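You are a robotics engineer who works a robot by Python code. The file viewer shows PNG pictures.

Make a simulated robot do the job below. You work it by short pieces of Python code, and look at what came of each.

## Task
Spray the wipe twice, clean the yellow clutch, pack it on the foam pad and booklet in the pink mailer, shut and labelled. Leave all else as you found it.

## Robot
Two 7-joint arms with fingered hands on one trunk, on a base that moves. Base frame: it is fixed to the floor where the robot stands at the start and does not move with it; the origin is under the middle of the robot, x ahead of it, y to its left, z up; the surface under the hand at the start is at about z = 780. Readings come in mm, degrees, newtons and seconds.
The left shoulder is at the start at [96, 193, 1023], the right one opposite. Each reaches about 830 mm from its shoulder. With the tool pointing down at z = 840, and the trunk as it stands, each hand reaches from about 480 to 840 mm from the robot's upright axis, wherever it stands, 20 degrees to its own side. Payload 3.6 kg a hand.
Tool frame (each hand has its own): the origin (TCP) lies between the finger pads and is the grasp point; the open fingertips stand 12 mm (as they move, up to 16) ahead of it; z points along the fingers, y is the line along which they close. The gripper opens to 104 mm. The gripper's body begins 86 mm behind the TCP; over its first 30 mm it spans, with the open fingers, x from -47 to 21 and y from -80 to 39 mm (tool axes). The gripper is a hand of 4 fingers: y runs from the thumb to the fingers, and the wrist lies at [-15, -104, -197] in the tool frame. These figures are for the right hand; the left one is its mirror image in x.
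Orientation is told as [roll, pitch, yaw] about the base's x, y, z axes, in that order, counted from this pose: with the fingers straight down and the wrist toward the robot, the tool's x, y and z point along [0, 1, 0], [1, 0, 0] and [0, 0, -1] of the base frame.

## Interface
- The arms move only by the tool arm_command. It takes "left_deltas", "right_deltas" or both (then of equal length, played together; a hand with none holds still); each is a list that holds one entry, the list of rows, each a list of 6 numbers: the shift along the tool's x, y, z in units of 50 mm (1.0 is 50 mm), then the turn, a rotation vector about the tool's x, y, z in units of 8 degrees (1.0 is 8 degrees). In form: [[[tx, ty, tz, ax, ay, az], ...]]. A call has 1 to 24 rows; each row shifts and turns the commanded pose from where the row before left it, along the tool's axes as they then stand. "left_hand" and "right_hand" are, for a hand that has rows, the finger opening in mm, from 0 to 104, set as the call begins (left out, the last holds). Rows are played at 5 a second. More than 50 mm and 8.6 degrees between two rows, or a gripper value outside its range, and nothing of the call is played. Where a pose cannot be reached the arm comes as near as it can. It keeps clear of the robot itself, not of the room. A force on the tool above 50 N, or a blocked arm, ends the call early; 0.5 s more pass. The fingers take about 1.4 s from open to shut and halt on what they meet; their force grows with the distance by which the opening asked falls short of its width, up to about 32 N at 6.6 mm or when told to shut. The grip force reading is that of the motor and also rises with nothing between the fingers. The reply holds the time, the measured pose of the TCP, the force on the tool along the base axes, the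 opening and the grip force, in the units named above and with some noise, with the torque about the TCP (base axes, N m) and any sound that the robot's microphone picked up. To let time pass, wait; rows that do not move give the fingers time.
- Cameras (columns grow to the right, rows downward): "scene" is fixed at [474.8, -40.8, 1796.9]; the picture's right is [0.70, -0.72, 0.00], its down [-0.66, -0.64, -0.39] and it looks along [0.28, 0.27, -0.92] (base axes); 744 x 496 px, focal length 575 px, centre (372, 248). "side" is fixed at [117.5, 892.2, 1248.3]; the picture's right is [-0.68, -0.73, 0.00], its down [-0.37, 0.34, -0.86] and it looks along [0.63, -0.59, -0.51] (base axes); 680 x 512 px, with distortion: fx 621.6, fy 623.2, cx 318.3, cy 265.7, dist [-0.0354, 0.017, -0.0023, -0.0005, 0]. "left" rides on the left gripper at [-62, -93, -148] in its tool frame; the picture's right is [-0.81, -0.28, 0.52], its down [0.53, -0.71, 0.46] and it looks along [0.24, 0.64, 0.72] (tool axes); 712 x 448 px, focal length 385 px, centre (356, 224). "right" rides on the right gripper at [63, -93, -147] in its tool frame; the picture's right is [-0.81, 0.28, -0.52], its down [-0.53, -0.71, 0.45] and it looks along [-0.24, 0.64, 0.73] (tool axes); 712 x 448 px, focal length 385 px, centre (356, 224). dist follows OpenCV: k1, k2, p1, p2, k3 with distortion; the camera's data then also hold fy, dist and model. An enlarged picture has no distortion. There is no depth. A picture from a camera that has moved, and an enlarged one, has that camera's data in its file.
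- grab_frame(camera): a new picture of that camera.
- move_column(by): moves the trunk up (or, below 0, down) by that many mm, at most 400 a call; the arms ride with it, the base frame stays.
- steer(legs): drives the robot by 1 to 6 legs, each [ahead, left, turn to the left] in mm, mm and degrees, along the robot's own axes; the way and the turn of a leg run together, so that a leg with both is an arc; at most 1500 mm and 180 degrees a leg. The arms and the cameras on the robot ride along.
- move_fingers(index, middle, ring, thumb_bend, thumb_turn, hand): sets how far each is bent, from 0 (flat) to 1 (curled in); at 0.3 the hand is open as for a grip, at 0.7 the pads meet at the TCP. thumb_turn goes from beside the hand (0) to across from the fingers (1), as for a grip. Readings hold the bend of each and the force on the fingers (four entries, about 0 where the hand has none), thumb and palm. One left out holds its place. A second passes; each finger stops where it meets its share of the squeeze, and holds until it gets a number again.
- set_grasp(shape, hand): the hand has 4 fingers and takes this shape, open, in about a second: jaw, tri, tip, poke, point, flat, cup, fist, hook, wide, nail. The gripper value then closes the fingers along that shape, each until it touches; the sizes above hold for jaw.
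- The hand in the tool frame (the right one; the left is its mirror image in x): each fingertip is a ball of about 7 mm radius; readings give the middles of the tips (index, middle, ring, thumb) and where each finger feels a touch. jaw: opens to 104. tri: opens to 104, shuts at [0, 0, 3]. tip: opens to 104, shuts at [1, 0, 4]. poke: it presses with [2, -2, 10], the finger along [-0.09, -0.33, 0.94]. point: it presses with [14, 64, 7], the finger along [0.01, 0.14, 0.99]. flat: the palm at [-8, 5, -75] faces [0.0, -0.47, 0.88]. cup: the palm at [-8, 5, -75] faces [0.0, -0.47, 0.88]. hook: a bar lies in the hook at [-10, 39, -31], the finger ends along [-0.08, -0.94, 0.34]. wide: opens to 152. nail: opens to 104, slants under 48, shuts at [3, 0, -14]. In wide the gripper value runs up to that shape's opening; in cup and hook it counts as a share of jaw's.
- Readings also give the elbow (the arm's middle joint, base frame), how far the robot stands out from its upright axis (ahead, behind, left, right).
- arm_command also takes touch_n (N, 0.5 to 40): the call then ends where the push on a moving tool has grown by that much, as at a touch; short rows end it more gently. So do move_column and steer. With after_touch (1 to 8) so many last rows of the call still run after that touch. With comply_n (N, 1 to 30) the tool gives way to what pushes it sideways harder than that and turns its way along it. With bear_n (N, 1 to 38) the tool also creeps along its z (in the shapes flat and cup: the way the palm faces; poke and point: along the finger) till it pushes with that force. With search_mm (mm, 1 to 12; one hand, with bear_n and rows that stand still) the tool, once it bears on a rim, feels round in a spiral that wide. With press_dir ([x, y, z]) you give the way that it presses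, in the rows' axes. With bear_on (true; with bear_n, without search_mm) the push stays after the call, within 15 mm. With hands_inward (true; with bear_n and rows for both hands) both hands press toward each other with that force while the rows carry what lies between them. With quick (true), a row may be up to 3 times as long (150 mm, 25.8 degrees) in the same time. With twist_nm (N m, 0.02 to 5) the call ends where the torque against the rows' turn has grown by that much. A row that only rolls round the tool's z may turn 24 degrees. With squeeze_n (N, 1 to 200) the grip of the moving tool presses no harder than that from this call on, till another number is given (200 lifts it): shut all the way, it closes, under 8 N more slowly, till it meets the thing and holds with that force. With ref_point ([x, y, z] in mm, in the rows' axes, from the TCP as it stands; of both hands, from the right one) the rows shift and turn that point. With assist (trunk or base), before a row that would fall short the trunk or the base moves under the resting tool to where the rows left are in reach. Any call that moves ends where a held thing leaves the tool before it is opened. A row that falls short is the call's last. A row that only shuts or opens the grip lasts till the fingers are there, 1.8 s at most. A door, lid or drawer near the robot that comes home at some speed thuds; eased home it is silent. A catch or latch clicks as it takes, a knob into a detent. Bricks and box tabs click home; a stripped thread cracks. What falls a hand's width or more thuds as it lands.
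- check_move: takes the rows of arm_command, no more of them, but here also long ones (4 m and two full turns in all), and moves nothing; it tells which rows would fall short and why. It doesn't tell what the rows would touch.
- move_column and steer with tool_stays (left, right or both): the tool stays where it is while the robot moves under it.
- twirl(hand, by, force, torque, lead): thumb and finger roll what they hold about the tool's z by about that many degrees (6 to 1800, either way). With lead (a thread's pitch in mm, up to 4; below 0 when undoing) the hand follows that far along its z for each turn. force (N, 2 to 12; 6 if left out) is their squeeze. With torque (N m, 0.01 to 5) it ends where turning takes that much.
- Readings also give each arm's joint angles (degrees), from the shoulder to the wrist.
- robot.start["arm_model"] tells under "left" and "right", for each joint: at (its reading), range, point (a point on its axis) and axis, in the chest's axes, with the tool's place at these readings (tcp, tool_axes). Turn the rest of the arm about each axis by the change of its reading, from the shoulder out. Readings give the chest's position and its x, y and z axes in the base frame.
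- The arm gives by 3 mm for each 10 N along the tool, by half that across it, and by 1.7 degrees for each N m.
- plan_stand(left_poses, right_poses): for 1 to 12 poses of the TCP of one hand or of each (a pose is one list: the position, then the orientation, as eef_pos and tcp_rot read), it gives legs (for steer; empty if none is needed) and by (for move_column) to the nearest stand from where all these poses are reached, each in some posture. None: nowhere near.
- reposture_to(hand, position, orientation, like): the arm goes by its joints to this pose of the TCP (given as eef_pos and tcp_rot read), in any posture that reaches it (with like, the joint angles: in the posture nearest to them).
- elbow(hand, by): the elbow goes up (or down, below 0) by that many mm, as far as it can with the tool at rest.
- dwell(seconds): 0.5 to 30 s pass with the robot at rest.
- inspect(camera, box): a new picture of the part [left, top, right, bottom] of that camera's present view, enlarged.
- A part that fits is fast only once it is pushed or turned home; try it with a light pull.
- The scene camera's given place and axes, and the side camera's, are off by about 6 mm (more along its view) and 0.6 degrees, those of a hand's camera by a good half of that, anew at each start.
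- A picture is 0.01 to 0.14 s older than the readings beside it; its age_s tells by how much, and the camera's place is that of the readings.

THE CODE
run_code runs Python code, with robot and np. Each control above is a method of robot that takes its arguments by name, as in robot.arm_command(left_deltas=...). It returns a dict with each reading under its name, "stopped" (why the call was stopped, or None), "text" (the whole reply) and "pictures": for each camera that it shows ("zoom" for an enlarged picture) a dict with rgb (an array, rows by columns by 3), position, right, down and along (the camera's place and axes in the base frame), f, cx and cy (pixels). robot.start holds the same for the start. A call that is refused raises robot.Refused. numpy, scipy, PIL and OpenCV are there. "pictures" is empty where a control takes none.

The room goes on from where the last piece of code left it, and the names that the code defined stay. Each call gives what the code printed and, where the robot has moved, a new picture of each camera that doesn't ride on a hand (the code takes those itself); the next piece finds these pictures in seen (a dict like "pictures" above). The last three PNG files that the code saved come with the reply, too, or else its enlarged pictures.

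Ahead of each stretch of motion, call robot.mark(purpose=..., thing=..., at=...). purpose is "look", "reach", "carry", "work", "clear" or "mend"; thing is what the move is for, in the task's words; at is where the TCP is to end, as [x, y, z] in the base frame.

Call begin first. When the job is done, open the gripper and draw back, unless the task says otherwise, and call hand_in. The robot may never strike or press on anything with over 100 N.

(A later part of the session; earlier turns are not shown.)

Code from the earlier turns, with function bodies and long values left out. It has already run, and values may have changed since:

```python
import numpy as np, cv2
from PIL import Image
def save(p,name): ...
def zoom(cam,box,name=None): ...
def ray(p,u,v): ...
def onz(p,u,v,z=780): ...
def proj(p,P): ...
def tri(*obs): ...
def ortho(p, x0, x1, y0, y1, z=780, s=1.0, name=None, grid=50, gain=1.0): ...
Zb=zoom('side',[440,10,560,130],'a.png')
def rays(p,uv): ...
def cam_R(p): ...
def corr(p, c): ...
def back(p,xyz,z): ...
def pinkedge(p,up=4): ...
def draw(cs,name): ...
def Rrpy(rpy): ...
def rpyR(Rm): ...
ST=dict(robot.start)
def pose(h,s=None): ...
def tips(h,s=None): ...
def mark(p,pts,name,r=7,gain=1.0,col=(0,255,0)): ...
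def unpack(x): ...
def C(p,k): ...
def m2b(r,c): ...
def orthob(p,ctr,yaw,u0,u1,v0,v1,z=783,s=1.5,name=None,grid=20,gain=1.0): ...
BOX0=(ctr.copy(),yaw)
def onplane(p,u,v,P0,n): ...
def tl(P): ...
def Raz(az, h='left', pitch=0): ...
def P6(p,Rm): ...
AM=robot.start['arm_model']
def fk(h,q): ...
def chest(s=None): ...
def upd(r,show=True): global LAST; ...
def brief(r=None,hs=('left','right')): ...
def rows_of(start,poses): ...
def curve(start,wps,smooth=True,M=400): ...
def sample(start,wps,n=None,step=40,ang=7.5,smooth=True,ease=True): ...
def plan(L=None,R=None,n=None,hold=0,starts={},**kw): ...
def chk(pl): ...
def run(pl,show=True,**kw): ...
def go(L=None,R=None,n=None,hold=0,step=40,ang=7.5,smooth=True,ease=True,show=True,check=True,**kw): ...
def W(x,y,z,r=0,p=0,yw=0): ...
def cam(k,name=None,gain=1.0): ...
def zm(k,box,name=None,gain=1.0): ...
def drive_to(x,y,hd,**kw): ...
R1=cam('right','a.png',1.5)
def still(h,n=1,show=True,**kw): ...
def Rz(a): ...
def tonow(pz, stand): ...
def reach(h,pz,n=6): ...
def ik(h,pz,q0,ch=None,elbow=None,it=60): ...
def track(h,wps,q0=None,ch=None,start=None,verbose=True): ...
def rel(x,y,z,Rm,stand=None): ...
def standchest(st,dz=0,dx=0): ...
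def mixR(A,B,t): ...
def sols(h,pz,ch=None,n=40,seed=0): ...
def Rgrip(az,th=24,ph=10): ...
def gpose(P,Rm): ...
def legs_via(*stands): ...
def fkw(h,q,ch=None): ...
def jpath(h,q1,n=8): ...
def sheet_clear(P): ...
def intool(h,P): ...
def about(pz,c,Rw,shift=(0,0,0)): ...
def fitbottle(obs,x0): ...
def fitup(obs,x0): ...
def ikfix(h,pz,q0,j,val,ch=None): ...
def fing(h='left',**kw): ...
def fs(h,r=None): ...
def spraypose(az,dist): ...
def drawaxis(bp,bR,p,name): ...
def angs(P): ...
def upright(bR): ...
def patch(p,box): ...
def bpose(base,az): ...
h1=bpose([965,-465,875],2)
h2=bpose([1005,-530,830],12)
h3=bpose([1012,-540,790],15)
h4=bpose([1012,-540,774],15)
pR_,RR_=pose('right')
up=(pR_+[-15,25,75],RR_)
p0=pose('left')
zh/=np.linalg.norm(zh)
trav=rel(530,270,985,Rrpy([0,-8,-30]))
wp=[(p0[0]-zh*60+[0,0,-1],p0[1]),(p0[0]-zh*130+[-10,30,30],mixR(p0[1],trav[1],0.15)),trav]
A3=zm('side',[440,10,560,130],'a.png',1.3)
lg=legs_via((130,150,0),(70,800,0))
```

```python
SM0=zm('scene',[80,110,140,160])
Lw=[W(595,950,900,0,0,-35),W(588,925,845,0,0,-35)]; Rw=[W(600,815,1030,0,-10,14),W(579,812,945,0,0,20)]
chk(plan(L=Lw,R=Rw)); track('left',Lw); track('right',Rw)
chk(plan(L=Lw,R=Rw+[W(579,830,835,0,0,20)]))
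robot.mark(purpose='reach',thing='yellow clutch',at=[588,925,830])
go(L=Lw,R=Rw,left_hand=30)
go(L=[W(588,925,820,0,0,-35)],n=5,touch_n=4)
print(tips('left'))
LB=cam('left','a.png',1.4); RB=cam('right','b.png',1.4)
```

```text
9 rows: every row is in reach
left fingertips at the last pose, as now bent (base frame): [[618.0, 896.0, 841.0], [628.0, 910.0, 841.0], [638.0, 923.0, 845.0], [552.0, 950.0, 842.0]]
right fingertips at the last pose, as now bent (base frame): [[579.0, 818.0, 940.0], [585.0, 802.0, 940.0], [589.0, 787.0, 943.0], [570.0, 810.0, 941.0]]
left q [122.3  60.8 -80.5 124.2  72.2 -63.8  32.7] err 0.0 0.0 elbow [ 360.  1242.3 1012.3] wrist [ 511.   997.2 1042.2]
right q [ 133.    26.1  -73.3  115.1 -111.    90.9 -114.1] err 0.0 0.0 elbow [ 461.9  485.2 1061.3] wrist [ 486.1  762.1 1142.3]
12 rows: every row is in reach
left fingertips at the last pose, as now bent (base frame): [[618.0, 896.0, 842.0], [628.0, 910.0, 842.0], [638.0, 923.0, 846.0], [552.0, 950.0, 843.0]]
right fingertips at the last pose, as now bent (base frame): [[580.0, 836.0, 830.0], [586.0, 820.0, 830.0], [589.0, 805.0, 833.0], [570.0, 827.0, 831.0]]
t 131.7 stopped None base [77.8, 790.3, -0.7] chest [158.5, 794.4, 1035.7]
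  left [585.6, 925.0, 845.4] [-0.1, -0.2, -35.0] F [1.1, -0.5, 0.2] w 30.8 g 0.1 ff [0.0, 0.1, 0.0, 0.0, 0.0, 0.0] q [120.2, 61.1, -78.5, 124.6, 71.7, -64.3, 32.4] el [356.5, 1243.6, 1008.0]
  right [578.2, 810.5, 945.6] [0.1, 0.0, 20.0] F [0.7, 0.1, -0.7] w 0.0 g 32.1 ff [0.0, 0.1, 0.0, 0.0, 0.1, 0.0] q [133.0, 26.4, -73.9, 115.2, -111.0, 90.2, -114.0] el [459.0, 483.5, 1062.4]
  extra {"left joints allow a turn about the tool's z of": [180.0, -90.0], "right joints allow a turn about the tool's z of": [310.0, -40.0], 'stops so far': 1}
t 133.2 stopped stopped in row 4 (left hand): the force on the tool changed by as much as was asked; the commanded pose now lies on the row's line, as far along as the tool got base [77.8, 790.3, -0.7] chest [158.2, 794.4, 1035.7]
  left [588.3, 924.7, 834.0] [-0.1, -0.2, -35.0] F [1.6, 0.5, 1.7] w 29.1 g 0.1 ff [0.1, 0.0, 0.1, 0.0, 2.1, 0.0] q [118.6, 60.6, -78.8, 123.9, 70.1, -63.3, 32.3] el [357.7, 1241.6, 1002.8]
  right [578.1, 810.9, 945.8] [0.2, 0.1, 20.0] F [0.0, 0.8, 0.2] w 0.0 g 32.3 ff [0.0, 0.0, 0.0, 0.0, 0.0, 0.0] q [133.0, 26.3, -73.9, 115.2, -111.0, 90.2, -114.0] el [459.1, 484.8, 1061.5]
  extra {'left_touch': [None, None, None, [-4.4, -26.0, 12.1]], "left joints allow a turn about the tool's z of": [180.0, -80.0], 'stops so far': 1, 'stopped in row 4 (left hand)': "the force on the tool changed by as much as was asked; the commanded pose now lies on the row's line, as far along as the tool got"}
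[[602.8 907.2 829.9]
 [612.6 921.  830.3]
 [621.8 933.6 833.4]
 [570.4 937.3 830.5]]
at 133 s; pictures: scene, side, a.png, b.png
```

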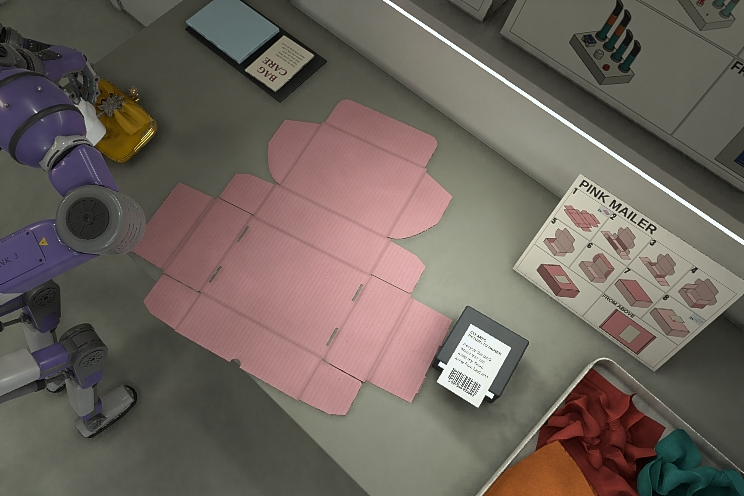

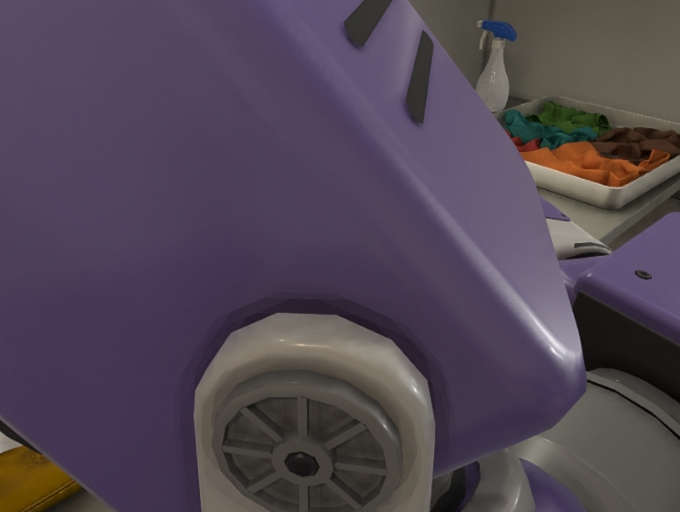

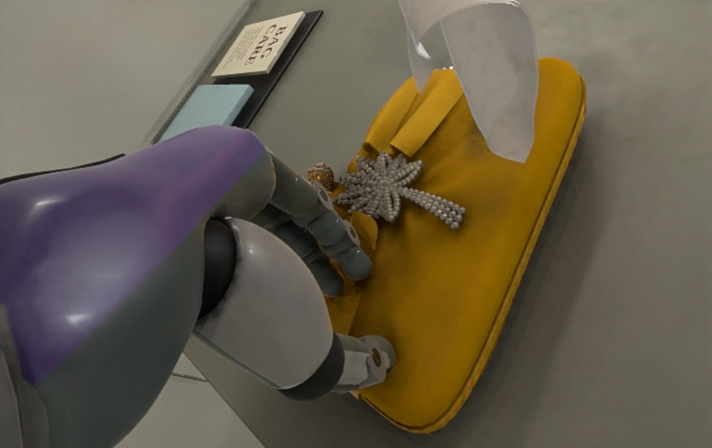

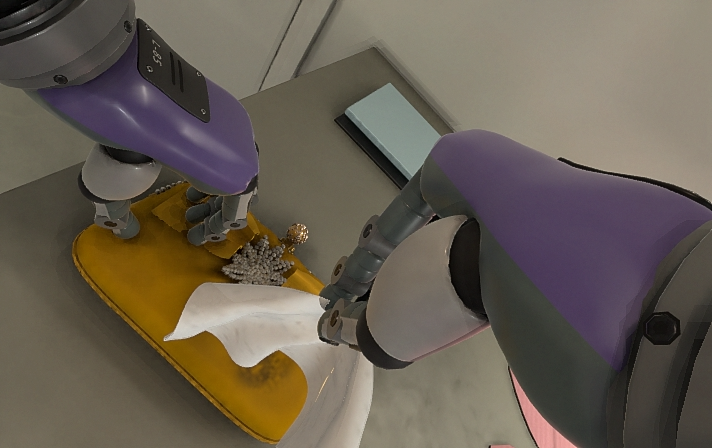

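```python
robot.mark(purpose='work',thing='yellow clutch',at=[579,813,834])
still('left',3,bear_n=8,bear_on=True)
go(R=[W(579,813,852,0,0,20)],step=28)
go(R=[W(579,813,822,0,0,20)],n=6,touch_n=4); print(tips('right'))
LB=cam('left','a.png',1.4); RB=cam('right','b.png',1.4)
```

```text
t 134.3 stopped None base [77.8, 790.4, -0.7] chest [158.6, 794.8, 1036.2]
  left [588.4, 924.6, 833.7] [-0.1, -0.2, -35.0] F [0.0, 1.2, 8.6] w 30.0 g 0.1 ff [0.0, 0.1, 0.1, 0.1, 7.5, 0.1] q [118.4, 60.6, -78.8, 123.9, 70.0, -63.3, 32.3] el [358.8, 1243.4, 1002.3]
  right [577.9, 810.9, 946.0] [0.2, 0.0, 20.0] F [-0.1, -0.3, 0.7] w 0.0 g 31.9 ff [0.1, 0.1, 0.1, 0.0, 0.0, 0.0] q [133.0, 26.3, -73.9, 115.2, -111.1, 90.2, -114.0] el [460.5, 485.2, 1065.0]
  extra {'left_mean force': [0.07, 0.13, 5.74], 'left_still pressing with': 8, 'left_touch': [None, None, None, [-3.1, -25.8, 12.0]], 'right_mean force': [0.31, -0.12, -0.17], "left joints allow a turn about the tool's z of": [180.0, -80.0], 'stops so far': 1}
t 135.7 stopped None base [77.7, 790.4, -0.7] chest [158.3, 794.8, 1036.2]
  left [588.6, 925.6, 833.1] [0.0, -0.2, -35.0] F [-1.0, 0.8, 10.7] w 25.5 g 0.0 ff [3.7, 0.1, 0.1, 0.0, 3.8, 0.1] q [118.3, 60.6, -78.8, 124.0, 69.8, -63.3, 32.4] el [357.4, 1242.0, 1002.6]
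  right [578.7, 814.3, 852.0] [0.2, 0.0, 20.1] F [0.3, 0.8, 0.4] w 0.0 g 31.8 ff [0.1, 0.0, 0.0, 0.0, 0.0, 0.0] q [123.3, 27.6, -81.8, 119.2, -124.1, 84.2, -110.0] el [460.2, 477.4, 1011.3]
  extra {'left_still pressing with': 8, 'left_touch': [[-10.3, 18.4, 12.3], None, None, [-4.5, -20.6, 10.4]], "right joints allow a turn about the tool's z of": [310.0, -40.0], 'stops so far': 1}
t 137.4 stopped stopped in row 5 (right hand): the force on the tool changed by as much as was asked; the commanded pose now lies on the row's line, as far along as the tool got base [77.8, 790.3, -0.7] chest [158.5, 794.8, 1036.2]
  left [588.1, 924.8, 834.7] [0.2, -0.2, -35.0] F [0.7, -0.1, 9.1] w 29.6 g 0.1 ff [5.3, 0.1, 0.0, 0.1, 0.0, 0.0] q [118.4, 60.6, -78.7, 124.0, 69.8, -63.3, 32.3] el [357.4, 1242.0, 1002.6]
  right [580.6, 812.7, 837.0] [0.2, 0.1, 19.9] F [0.9, 0.6, 2.2] w 0.0 g 32.0 ff [0.0, 0.1, 0.0, 0.0, 0.0, 0.0] q [121.9, 28.0, -82.8, 119.3, -126.0, 83.3, -109.8] el [456.4, 474.6, 1002.9]
  extra {'left_still pressing with': 8, 'left_touch': [[-9.8, 24.5, 12.8], None, None, None], "right joints allow a turn about the tool's z of": [310.0, -40.0], 'stops so far': 1, 'stopped in row 5 (right hand)': "the force on the tool changed by as much as was asked; the commanded pose now lies on the row's line, as far along as the tool got"}
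[[582.2 819.  832.8]
 [586.9 802.9 833.4]
 [589.5 787.3 835. ]
 [571.8 809.7 834.1]]
at 138 s; pictures: scene, side, a.png, b.png
```

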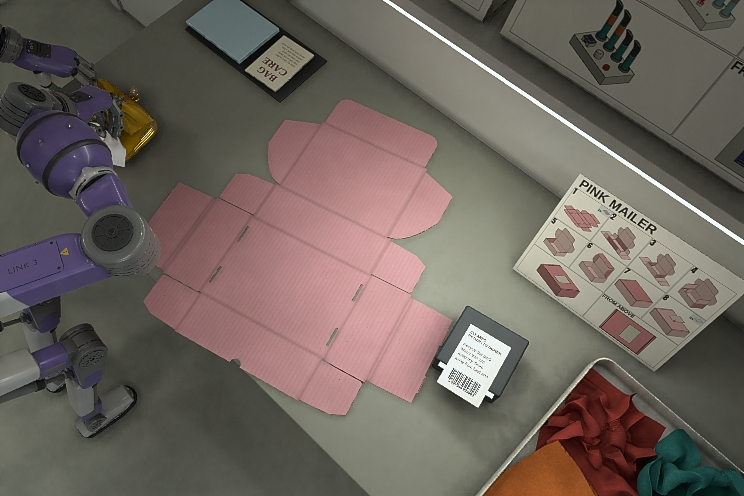

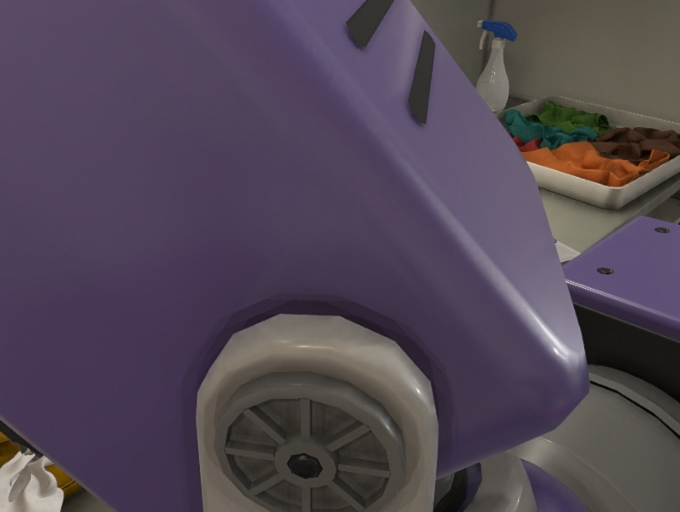

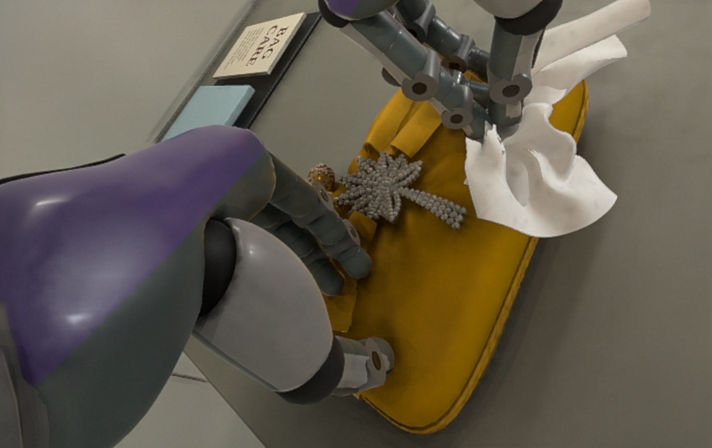

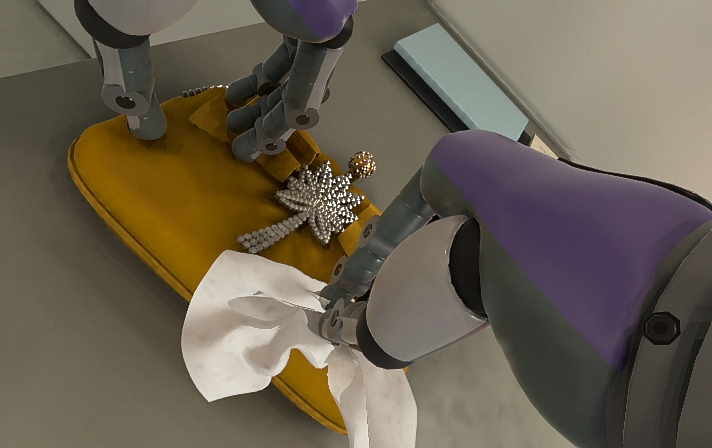

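```python
def rub(pts,bear=5,h='right'):
    p,Rm=pose(h); rows=rows_of((p,Rm),[(np.array([x,y,p[2]]),Rm) for x,y in pts]); return run({h+'_deltas':[rows]},bear_n=bear)
c=np.array([581,815.]); pts=[]
for k in range(24):
    a=k*2*np.pi/7.3; rr=15 if k<16 else 10
    pts.append(c+[rr*0.85*np.cos(a),rr*1.15*np.sin(a)])
rub(pts)
LB=cam('left','a.png',1.4); RB=cam('right','b.png',1.4)
```

```text
t 142.9 stopped None base [77.8, 790.3, -0.7] chest [158.4, 794.5, 1036.2]
  left [588.8, 924.6, 835.0] [0.1, 0.1, -35.1] F [0.6, 0.7, 7.8] w 29.1 g 0.1 ff [1.2, 0.0, 0.1, 0.1, 3.9, 0.1] q [118.5, 60.4, -78.7, 123.8, 70.1, -63.6, 32.2] el [358.2, 1241.8, 1005.7]
  right [585.1, 822.9, 834.7] [-0.3, -0.3, 20.0] F [-0.1, -2.8, 6.3] w 0.0 g 32.1 ff [0.1, 0.1, 0.1, 0.0, 0.0, 0.0] q [121.6, 25.7, -83.1, 117.2, -127.1, 83.7, -109.7] el [463.8, 487.6, 998.9]
  extra {'left_still pressing with': 8, 'left_touch': [[-9.9, 23.1, 12.2], None, None, [-3.8, -26.9, 12.1]], "right joints allow a turn about the tool's z of": [50.0, -40.0], 'stops so far': 1}
at 143 s; pictures: scene, side, a.png, b.png
```

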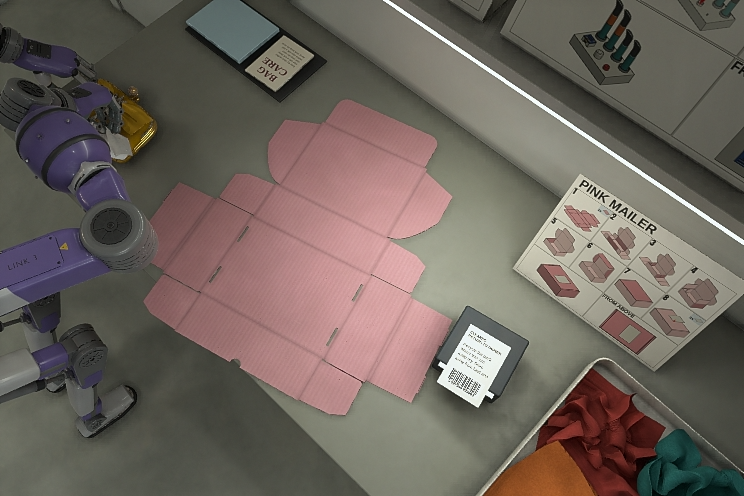

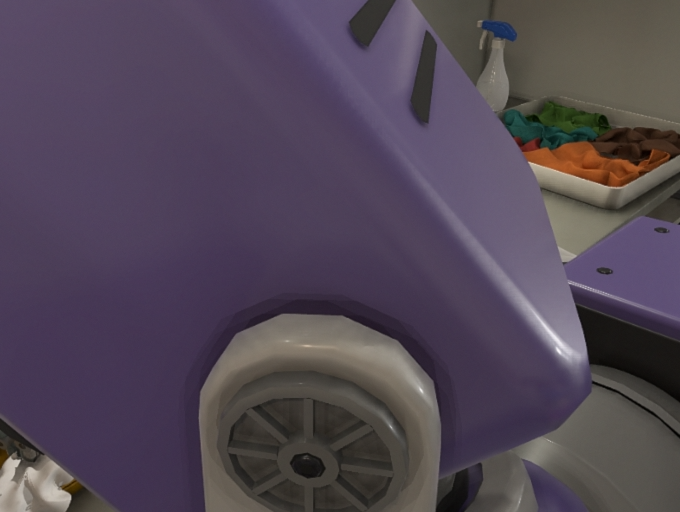

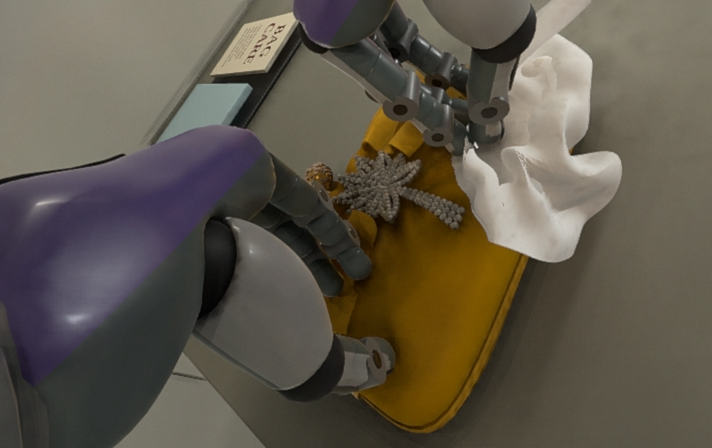

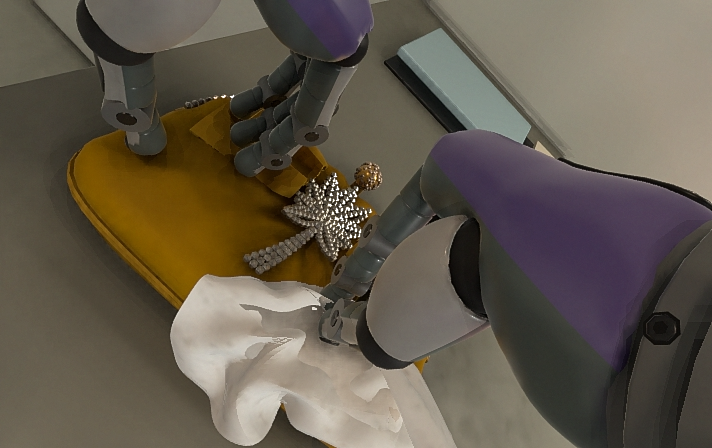

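```python
pts=[(590,830),(596,815),(596,797),(586,795),(585,815),(584,833),(576,832),(575,814),(574,795),(567,797),(566,815),(568,830),(578,828),(580,812),(581,797),(590,800),(590,815),(588,828),(579,826),(572,815),(574,802),(584,802),(586,814),(581,815)]
rub(pts,bear=6)
robot.mark(purpose='look',thing='yellow clutch',at=[640,790,930])
go(R=[W(590,808,875,0,0,20),W(650,790,935,0,0,18)],step=35)
LB=cam('left','a.png',1.4); RB=cam('right','b.png',1.4); zm('left',[400,50,620,230],'c.png',1.5)
```

```text
t 148.2 stopped None base [77.8, 790.4, -0.7] chest [158.6, 794.7, 1036.2]
  left [588.9, 924.3, 834.9] [0.1, 0.2, -35.1] F [-0.8, 0.8, 9.1] w 28.8 g 0.1 ff [0.2, 0.1, 0.0, 0.0, 6.4, 0.0] q [118.5, 60.3, -78.7, 123.8, 70.1, -63.8, 32.3] el [360.4, 1240.9, 1001.3]
  right [582.3, 814.5, 834.6] [-0.4, -0.4, 19.8] F [2.8, -1.9, 5.5] w 0.0 g 32.1 ff [0.0, 0.1, 0.0, 0.1, 0.1, 0.1] q [121.2, 27.2, -82.7, 118.9, -127.3, 84.0, -109.8] el [459.9, 483.0, 1002.5]
  extra {'left_still pressing with': 8, 'left_touch': [[-9.7, 22.0, 12.1], None, None, [-4.1, -26.1, 11.7]], "right joints allow a turn about the tool's z of": [310.0, -40.0], 'stops so far': 1}
t 149.9 stopped None base [77.8, 790.3, -0.7] chest [158.6, 794.8, 1036.2]
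  left [588.6, 924.7, 834.9] [0.1, -0.1, -35.0] F [-0.1, 0.2, 9.1] w 30.5 g 0.0 ff [0.2, 0.0, 0.1, 0.1, 4.5, 0.0] q [118.3, 60.6, -78.6, 124.0, 69.9, -63.5, 32.4] el [358.2, 1242.5, 1003.6]
  right [648.5, 790.8, 931.9] [0.3, 0.3, 18.1] F [-0.1, 0.3, -1.4] w 0.0 g 32.0 ff [0.0, 0.1, 0.0, 0.1, 0.0, 0.0] q [130.2, 26.7, -74.8, 102.3, -113.5, 84.7, -124.8] el [460.7, 482.6, 1048.8]
  extra {'left_still pressing with': 8, 'left_touch': [None, None, None, [-3.9, -25.9, 11.6]], "right joints allow a turn about the tool's z of": [130.0, -30.0], 'stops so far': 1}
at 151 s; pictures: scene, side, a.png, b.png, c.png
```

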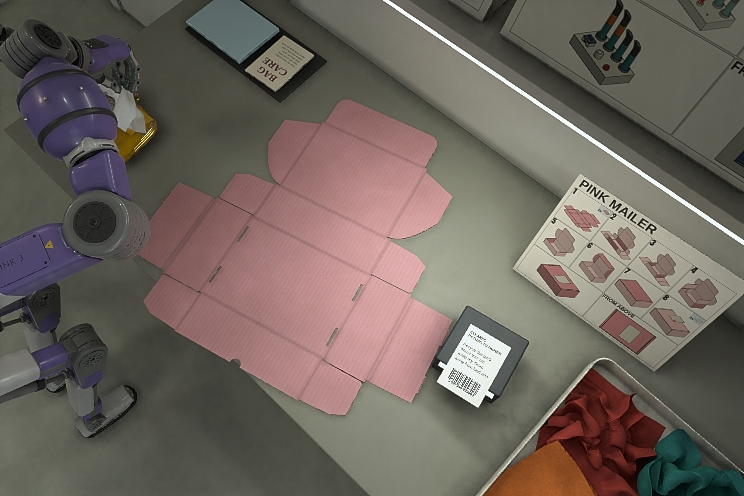

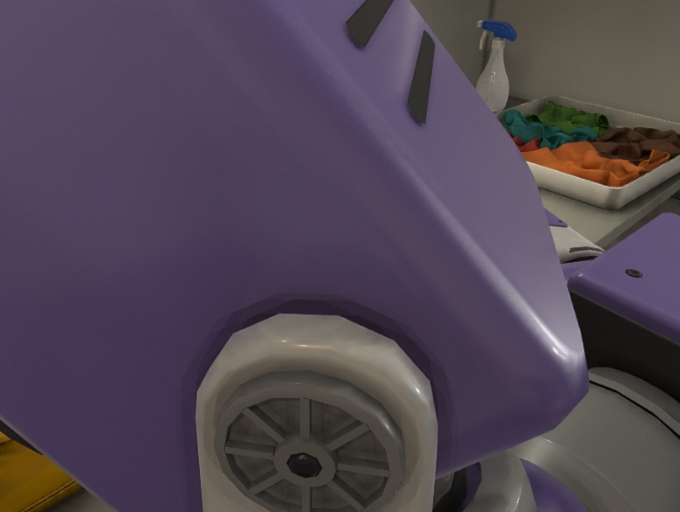

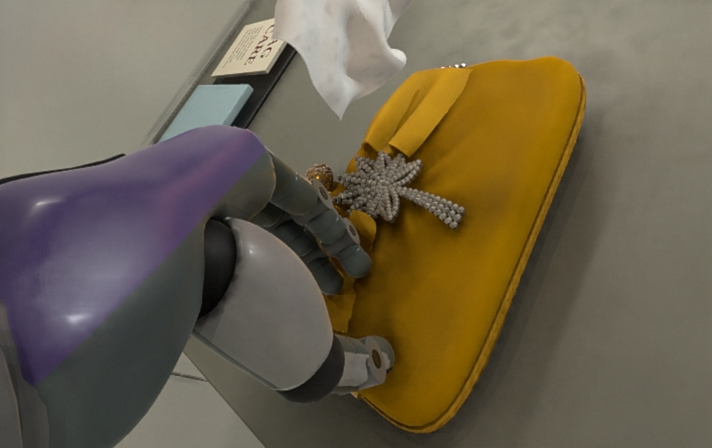

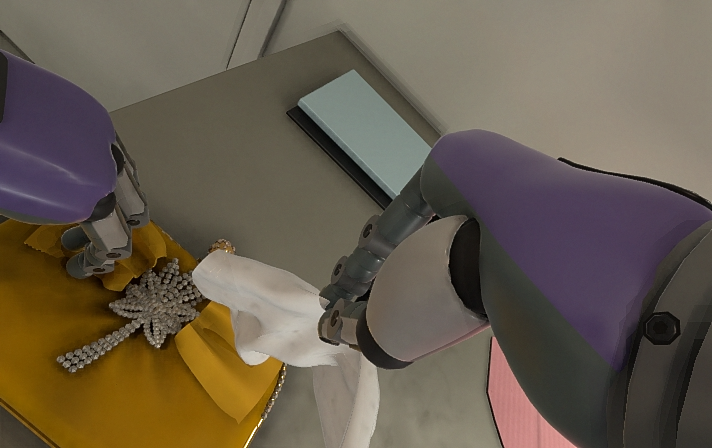

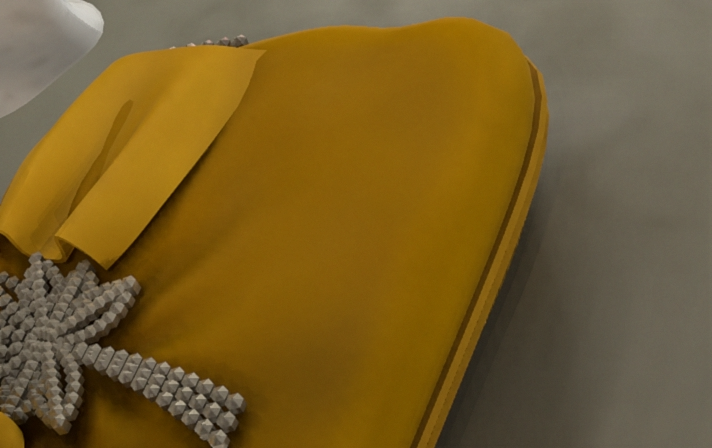

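```python
Zx=zm('left',[430,50,600,230]); Zy=zm('right',[0,300,290,448])
def stretch(im,lo,hi): g=np.asarray(im).astype(float)[...,0]; return np.clip((g-lo)/(hi-lo)*255,0,255).astype(np.uint8)
a=ortho(Zx,540,640,760,880,z=822,s=5,grid=20); b_=ortho(Zy,540,640,760,880,z=822,s=5,grid=20); c_=ortho(R1,540,640,760,880,z=822,s=5,grid=20)
Image.fromarray(np.hstack([stretch(a,60,130),stretch(b_,60,130),stretch(c_,50,150)])).save('a.png')
```

```text
at 152 s; pictures: a.png
```

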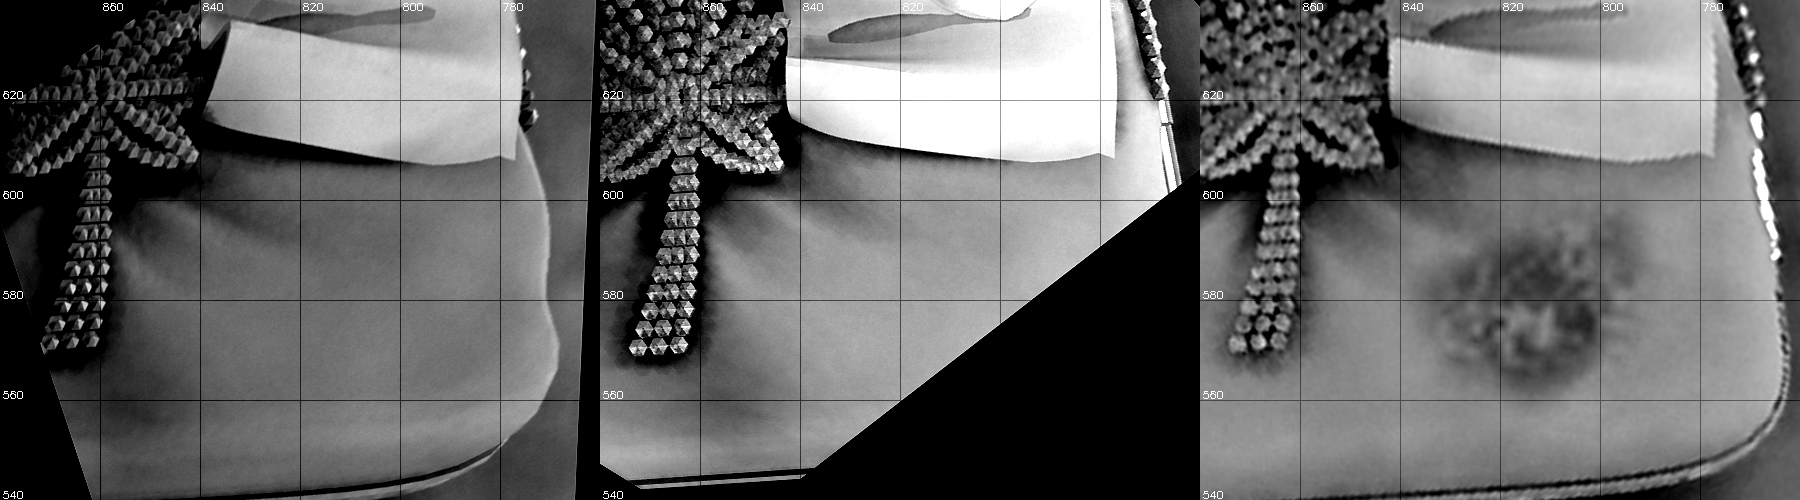

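```python
Lw=[W(588,940,880,0,0,-35),W(605,1060,940,0,-20,-25)]; Rw=[W(700,830,925,0,0,12),W(768,872,880,0,0,4),W(772,880,812,0,0,3)]
robot.mark(purpose='carry',thing='wipe',at=[772,880,800])
go(L=Lw,R=Rw,step=30)
go(R=[W(772,880,799,0,0,3)],n=2,show=False)
RB=cam('right','a.png',1.4)
robot.mark(purpose='clear',thing='wipe',at=[700,800,950])
still('right',2,right_hand=75)
RB=cam('right','b.png',1.4)
```

```text
t 154.6 stopped None base [77.8, 790.3, -0.7] chest [159.8, 793.1, 1034.9]
  left [606.2, 1061.2, 935.2] [0.0, -19.7, -25.1] F [0.0, 0.4, 0.3] w 30.0 g 0.1 ff [0.1, 0.0, 0.0, 0.0, 0.1, 0.0] q [117.4, 87.5, -67.6, 124.4, 81.7, -46.2, 18.3] el [225.0, 1295.1, 1031.1]
  right [772.5, 878.4, 810.1] [0.0, 0.2, 3.2] F [-0.2, 0.2, 0.5] w 0.0 g 31.8 ff [0.0, 0.0, 0.0, 0.0, 0.0, 0.0] q [122.6, -2.1, -85.4, 54.6, -126.5, 69.9, -122.4] el [481.7, 635.8, 1001.5]
  extra {"left joints allow a turn about the tool's z of": [190.0, -140.0], "right joints allow a turn about the tool's z of": [30.0, -30.0], 'stops so far': 1}
t 156.7 stopped None base [77.8, 790.4, -0.7] chest [159.8, 793.1, 1034.9]
  left [606.1, 1061.1, 934.9] [0.0, -19.4, -25.0] F [-0.1, 1.1, 0.0] w 30.0 g 0.1 ff [0.0, 0.0, 0.0, 0.0, 0.0, 0.0] q [117.4, 87.5, -67.6, 124.4, 81.6, -46.3, 18.4] el [225.0, 1295.1, 1031.1]
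  right [772.0, 879.9, 798.8] [-0.1, -0.2, 2.9] F [0.1, 0.2, 0.7] w 74.5 g 0.1 ff [0.0, 0.0, 0.0, 0.0, 0.0, 0.0] q [121.7, -2.3, -86.2, 54.5, -127.5, 69.0, -121.4] el [484.0, 638.3, 1000.8]
  extra {'left_mean force': [0.03, 0.11, 0.14], 'right_mean force': [0.03, 0.1, -0.02], "right joints allow a turn about the tool's z of": [30.0, -30.0], 'stops so far': 1}
at 157 s; pictures: scene, side, a.png, b.png
```

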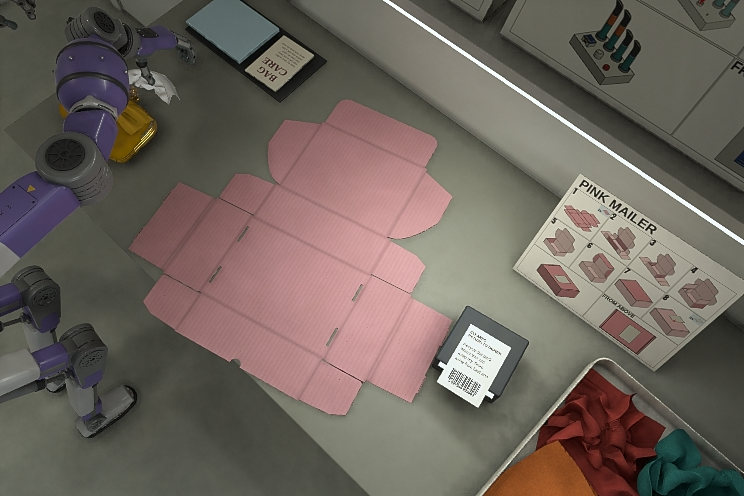

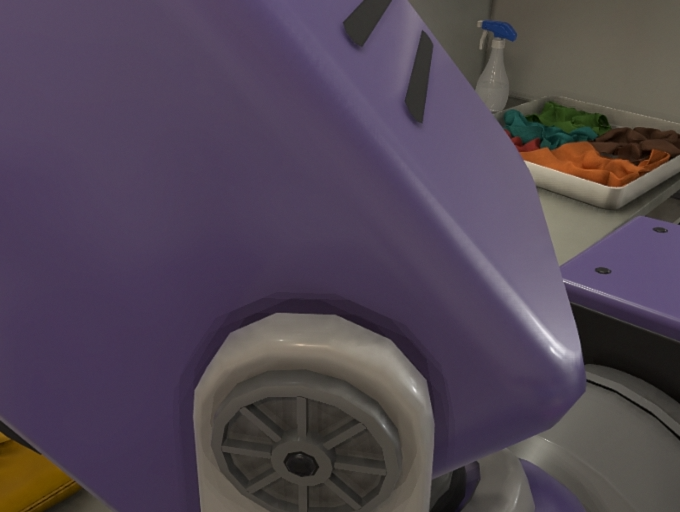

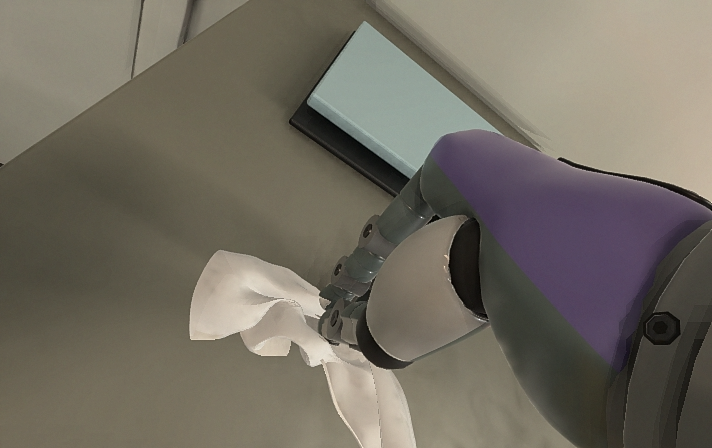

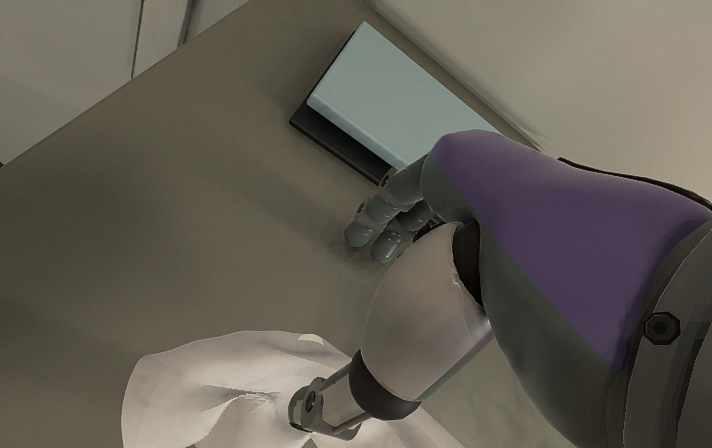

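```python
ps=cam('scene','s.png'); pr=cam('right','r.png'); pl=cam('left','l.png')
print({k:ST[k] for k in ['right_eef_pos','right_tcp_rot','right_joint angles','left_eef_pos','left_tcp_rot','left_joint angles','robot x, y, heading','stands out','trunk travel left (down, up)','chest position']})
print(AM['left']['range'],AM['right']['range'])
```

```text
{'right_eef_pos': [772.0, 879.9, 798.8], 'right_tcp_rot': [-0.1, -0.2, 2.9], 'right_joint angles': [121.7, -2.3, -86.2, 54.5, -127.5, 69.0, -121.4], 'left_eef_pos': [606.1, 1061.1, 934.9], 'left_tcp_rot': [0.0, -19.4, -25.0], 'left_joint angles': [117.4, 87.5, -67.6, 124.4, 81.6, -46.3, 18.4], 'robot x, y, heading': [77.8, 790.4, -0.7], 'stands out': [765.0, 292.0, 569.0, 260.0], 'trunk travel left (down, up)': [-251.0, 285.0], 'chest position': [159.8, 793.1, 1034.9]}
[[-66.0, 170.0], [-23.0, 147.0], [-147.0, 147.0], [2.0, 144.0], [-164.0, 164.0], [-115.0, 115.0], [-172.0, 172.0]] [[-66.0, 170.0], [-23.0, 147.0], [-147.0, 147.0], [2.0, 144.0], [-164.0, 164.0], [-115.0, 115.0], [-172.0, 172.0]]
at 157 s; pictures: s.png, r.png, l.png
```

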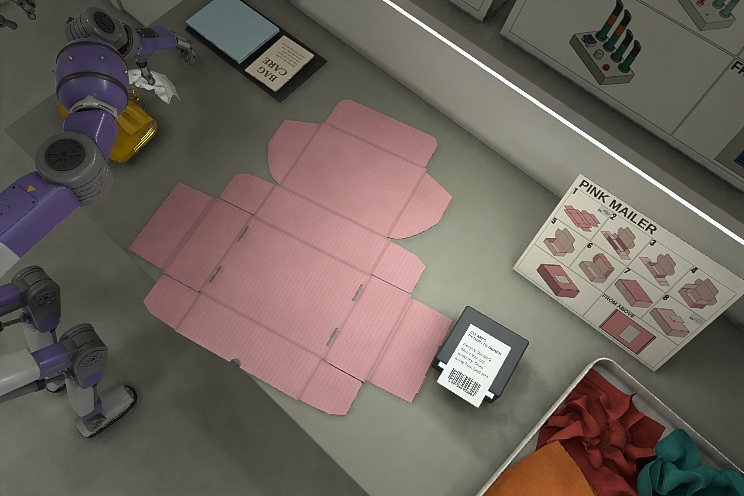

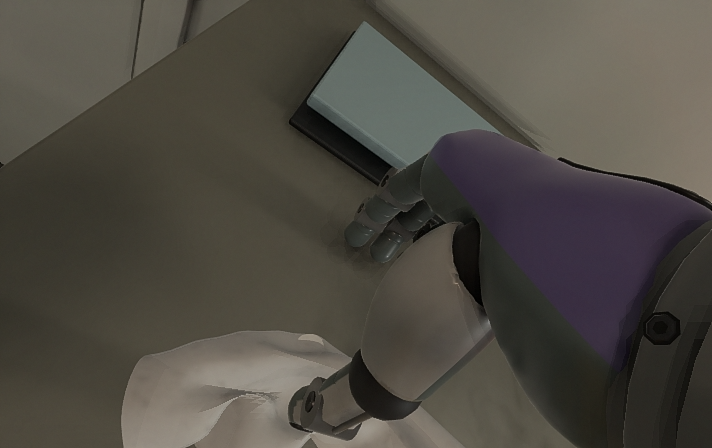

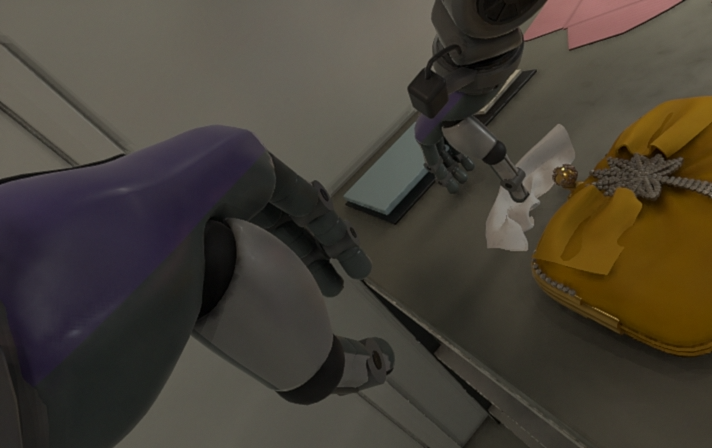

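```python
robot.mark(purpose='clear',thing='wipe',at=[772,880,915])
r=go(R=[W(772,880,850,0,0,3),W(760,872,915,0,-8,3)],step=35)
zm('scene',[90,30,240,170],'z.png'); cam('right','r.png'); cam('left','l.png')
```

```text
t 158.1 stopped None base [77.8, 790.4, -0.7] chest [159.3, 793.6, 1033.6]
  left [606.0, 1060.9, 935.0] [0.0, -19.4, -25.0] F [-0.2, 0.6, -0.2] w 30.0 g 0.0 ff [0.0, 0.0, 0.1, 0.0, 0.1, 0.0] q [117.6, 87.5, -67.4, 124.4, 81.8, -46.5, 18.3] el [223.5, 1295.7, 1025.4]
  right [758.5, 871.8, 916.1] [0.2, -8.0, 2.8] F [-0.1, -0.1, -0.6] w 74.4 g 0.1 ff [0.1, 0.1, 0.0, 0.0, 0.0, 0.0] q [133.9, 4.4, -86.3, 70.2, -125.1, 75.7, -114.3] el [481.7, 604.3, 1060.5]
  extra {"right joints allow a turn about the tool's z of": [50.0, -40.0], 'stops so far': 1}
at 158 s; pictures: scene, side, z.png, r.png, l.png
```

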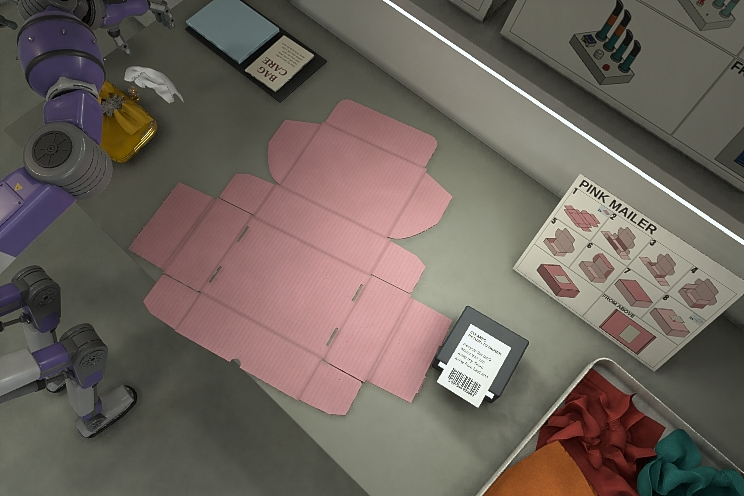

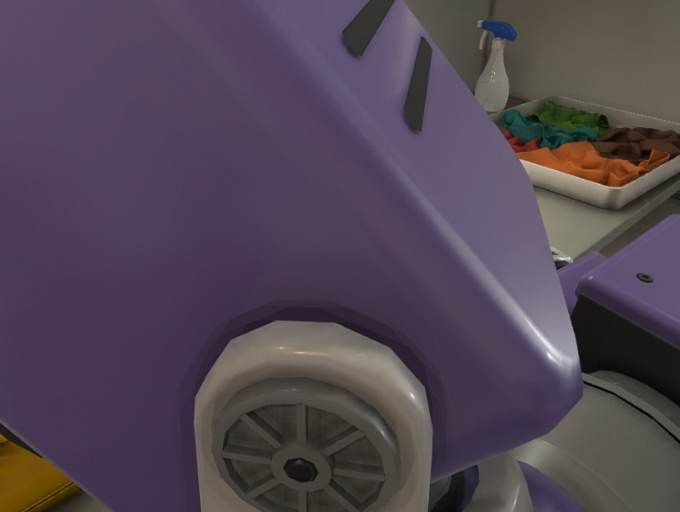

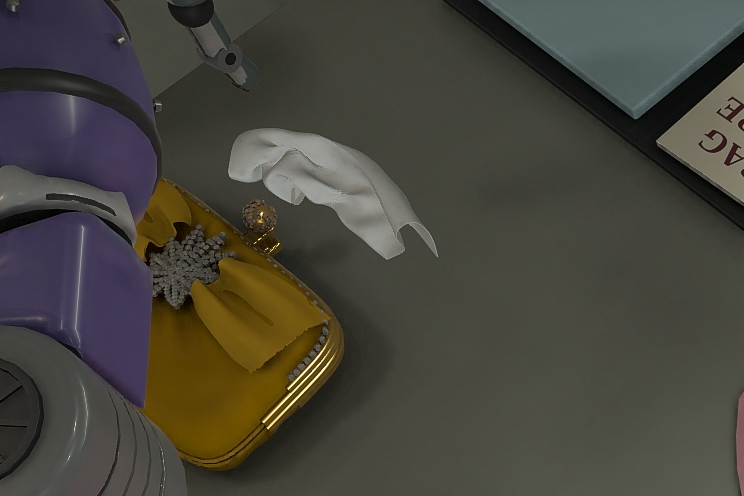

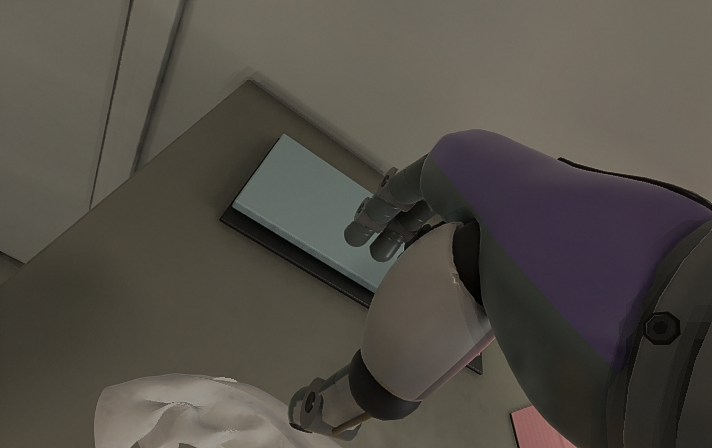

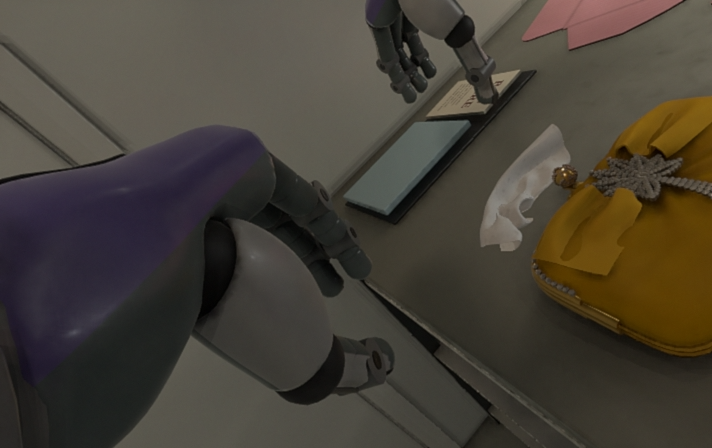

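```python
p1=zm('scene',[515,170,665,290],'z1.png',1.3); p2=zm('scene',[595,230,744,375],'z2.png',1.3)
ps=zm('scene',[110,80,560,430])
orthob(ps,BOX0[0],BOX0[1],-230,470,-400,400,s=1.3,name='o.png',grid=50,gain=1.2);
```

```text
at 158 s; pictures: z1.png, z2.png, o.png
```

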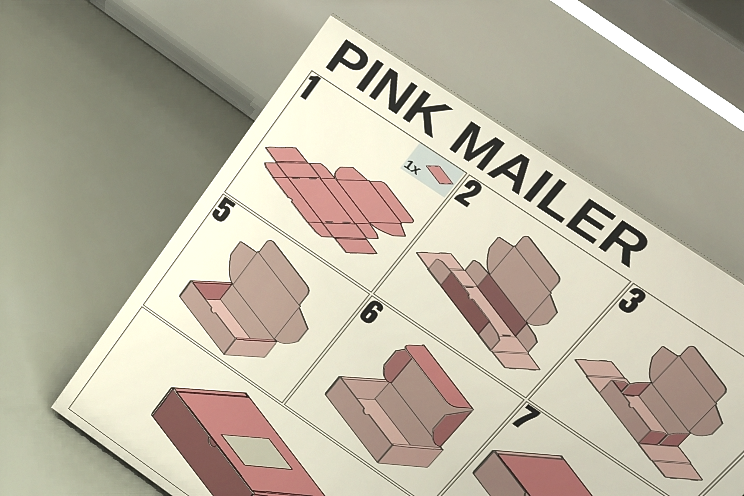

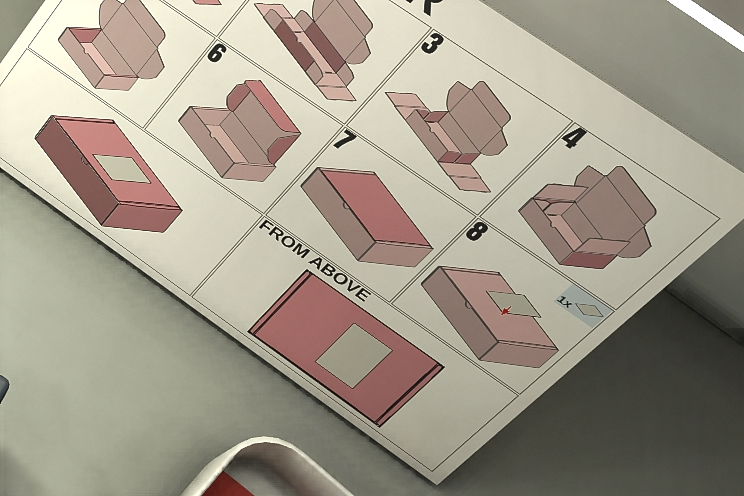

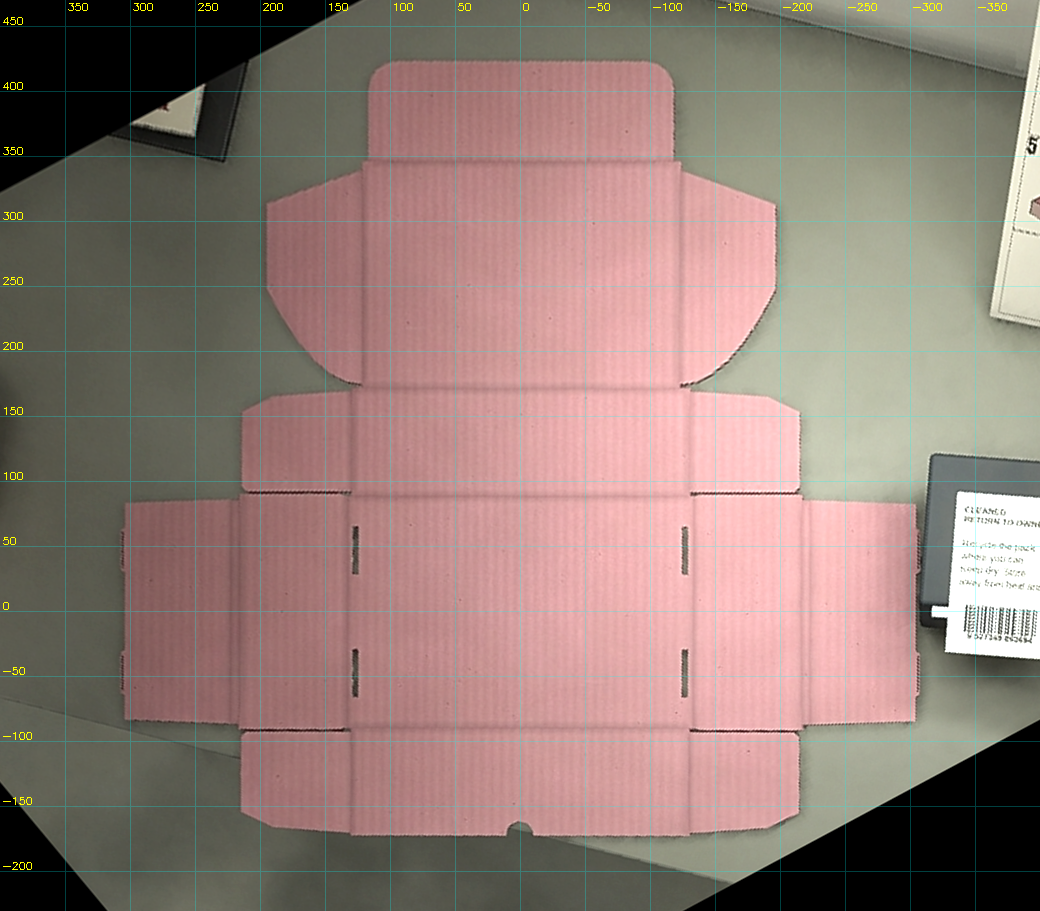

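```python
pl=cam('left'); T=tips('right'); print(T, ST['right_fingertips'],ST['right_bend']); uv=proj(pl,T); print(uv)
c=uv[:3].mean(0); z=zm('left',[c[0]-55,c[1]-45,c[0]+55,c[1]+25],'z1.png',2.2)
c=uv[3]; z=zm('left',[c[0]-55,c[1]-45,c[0]+55,c[1]+25],'z2.png',2.2)
T=tips('left'); uv=proj(pl,T); print(uv); c=uv[0]
z=zm('left',[c[0]-70,c[1]-50,c[0]+70,c[1]+38],'z3.png',2.2)
```

```text
[[802.7 880.4 919.2]
 [802.8 863.2 917.6]
 [804.9 845.5 921.6]
 [714.  869.6 906.6]] [[6.4, 44.6, 3.2], [-10.8, 43.6, 4.6], [-28.5, 45.4, 0.7], [0.0, -45.4, 3.2]] [0.41, 0.41, 0.41, 0.42, 0.99]
[[411.2  93.4]
 [423.8  83.3]
 [432.4  68.4]
 [489.3  91.4]]
[[361.3 262.7]
 [334.6 281.5]
 [303.6 292.8]
 [379.5 354.9]]
at 158 s; pictures: z1.png, z2.png, z3.png
```

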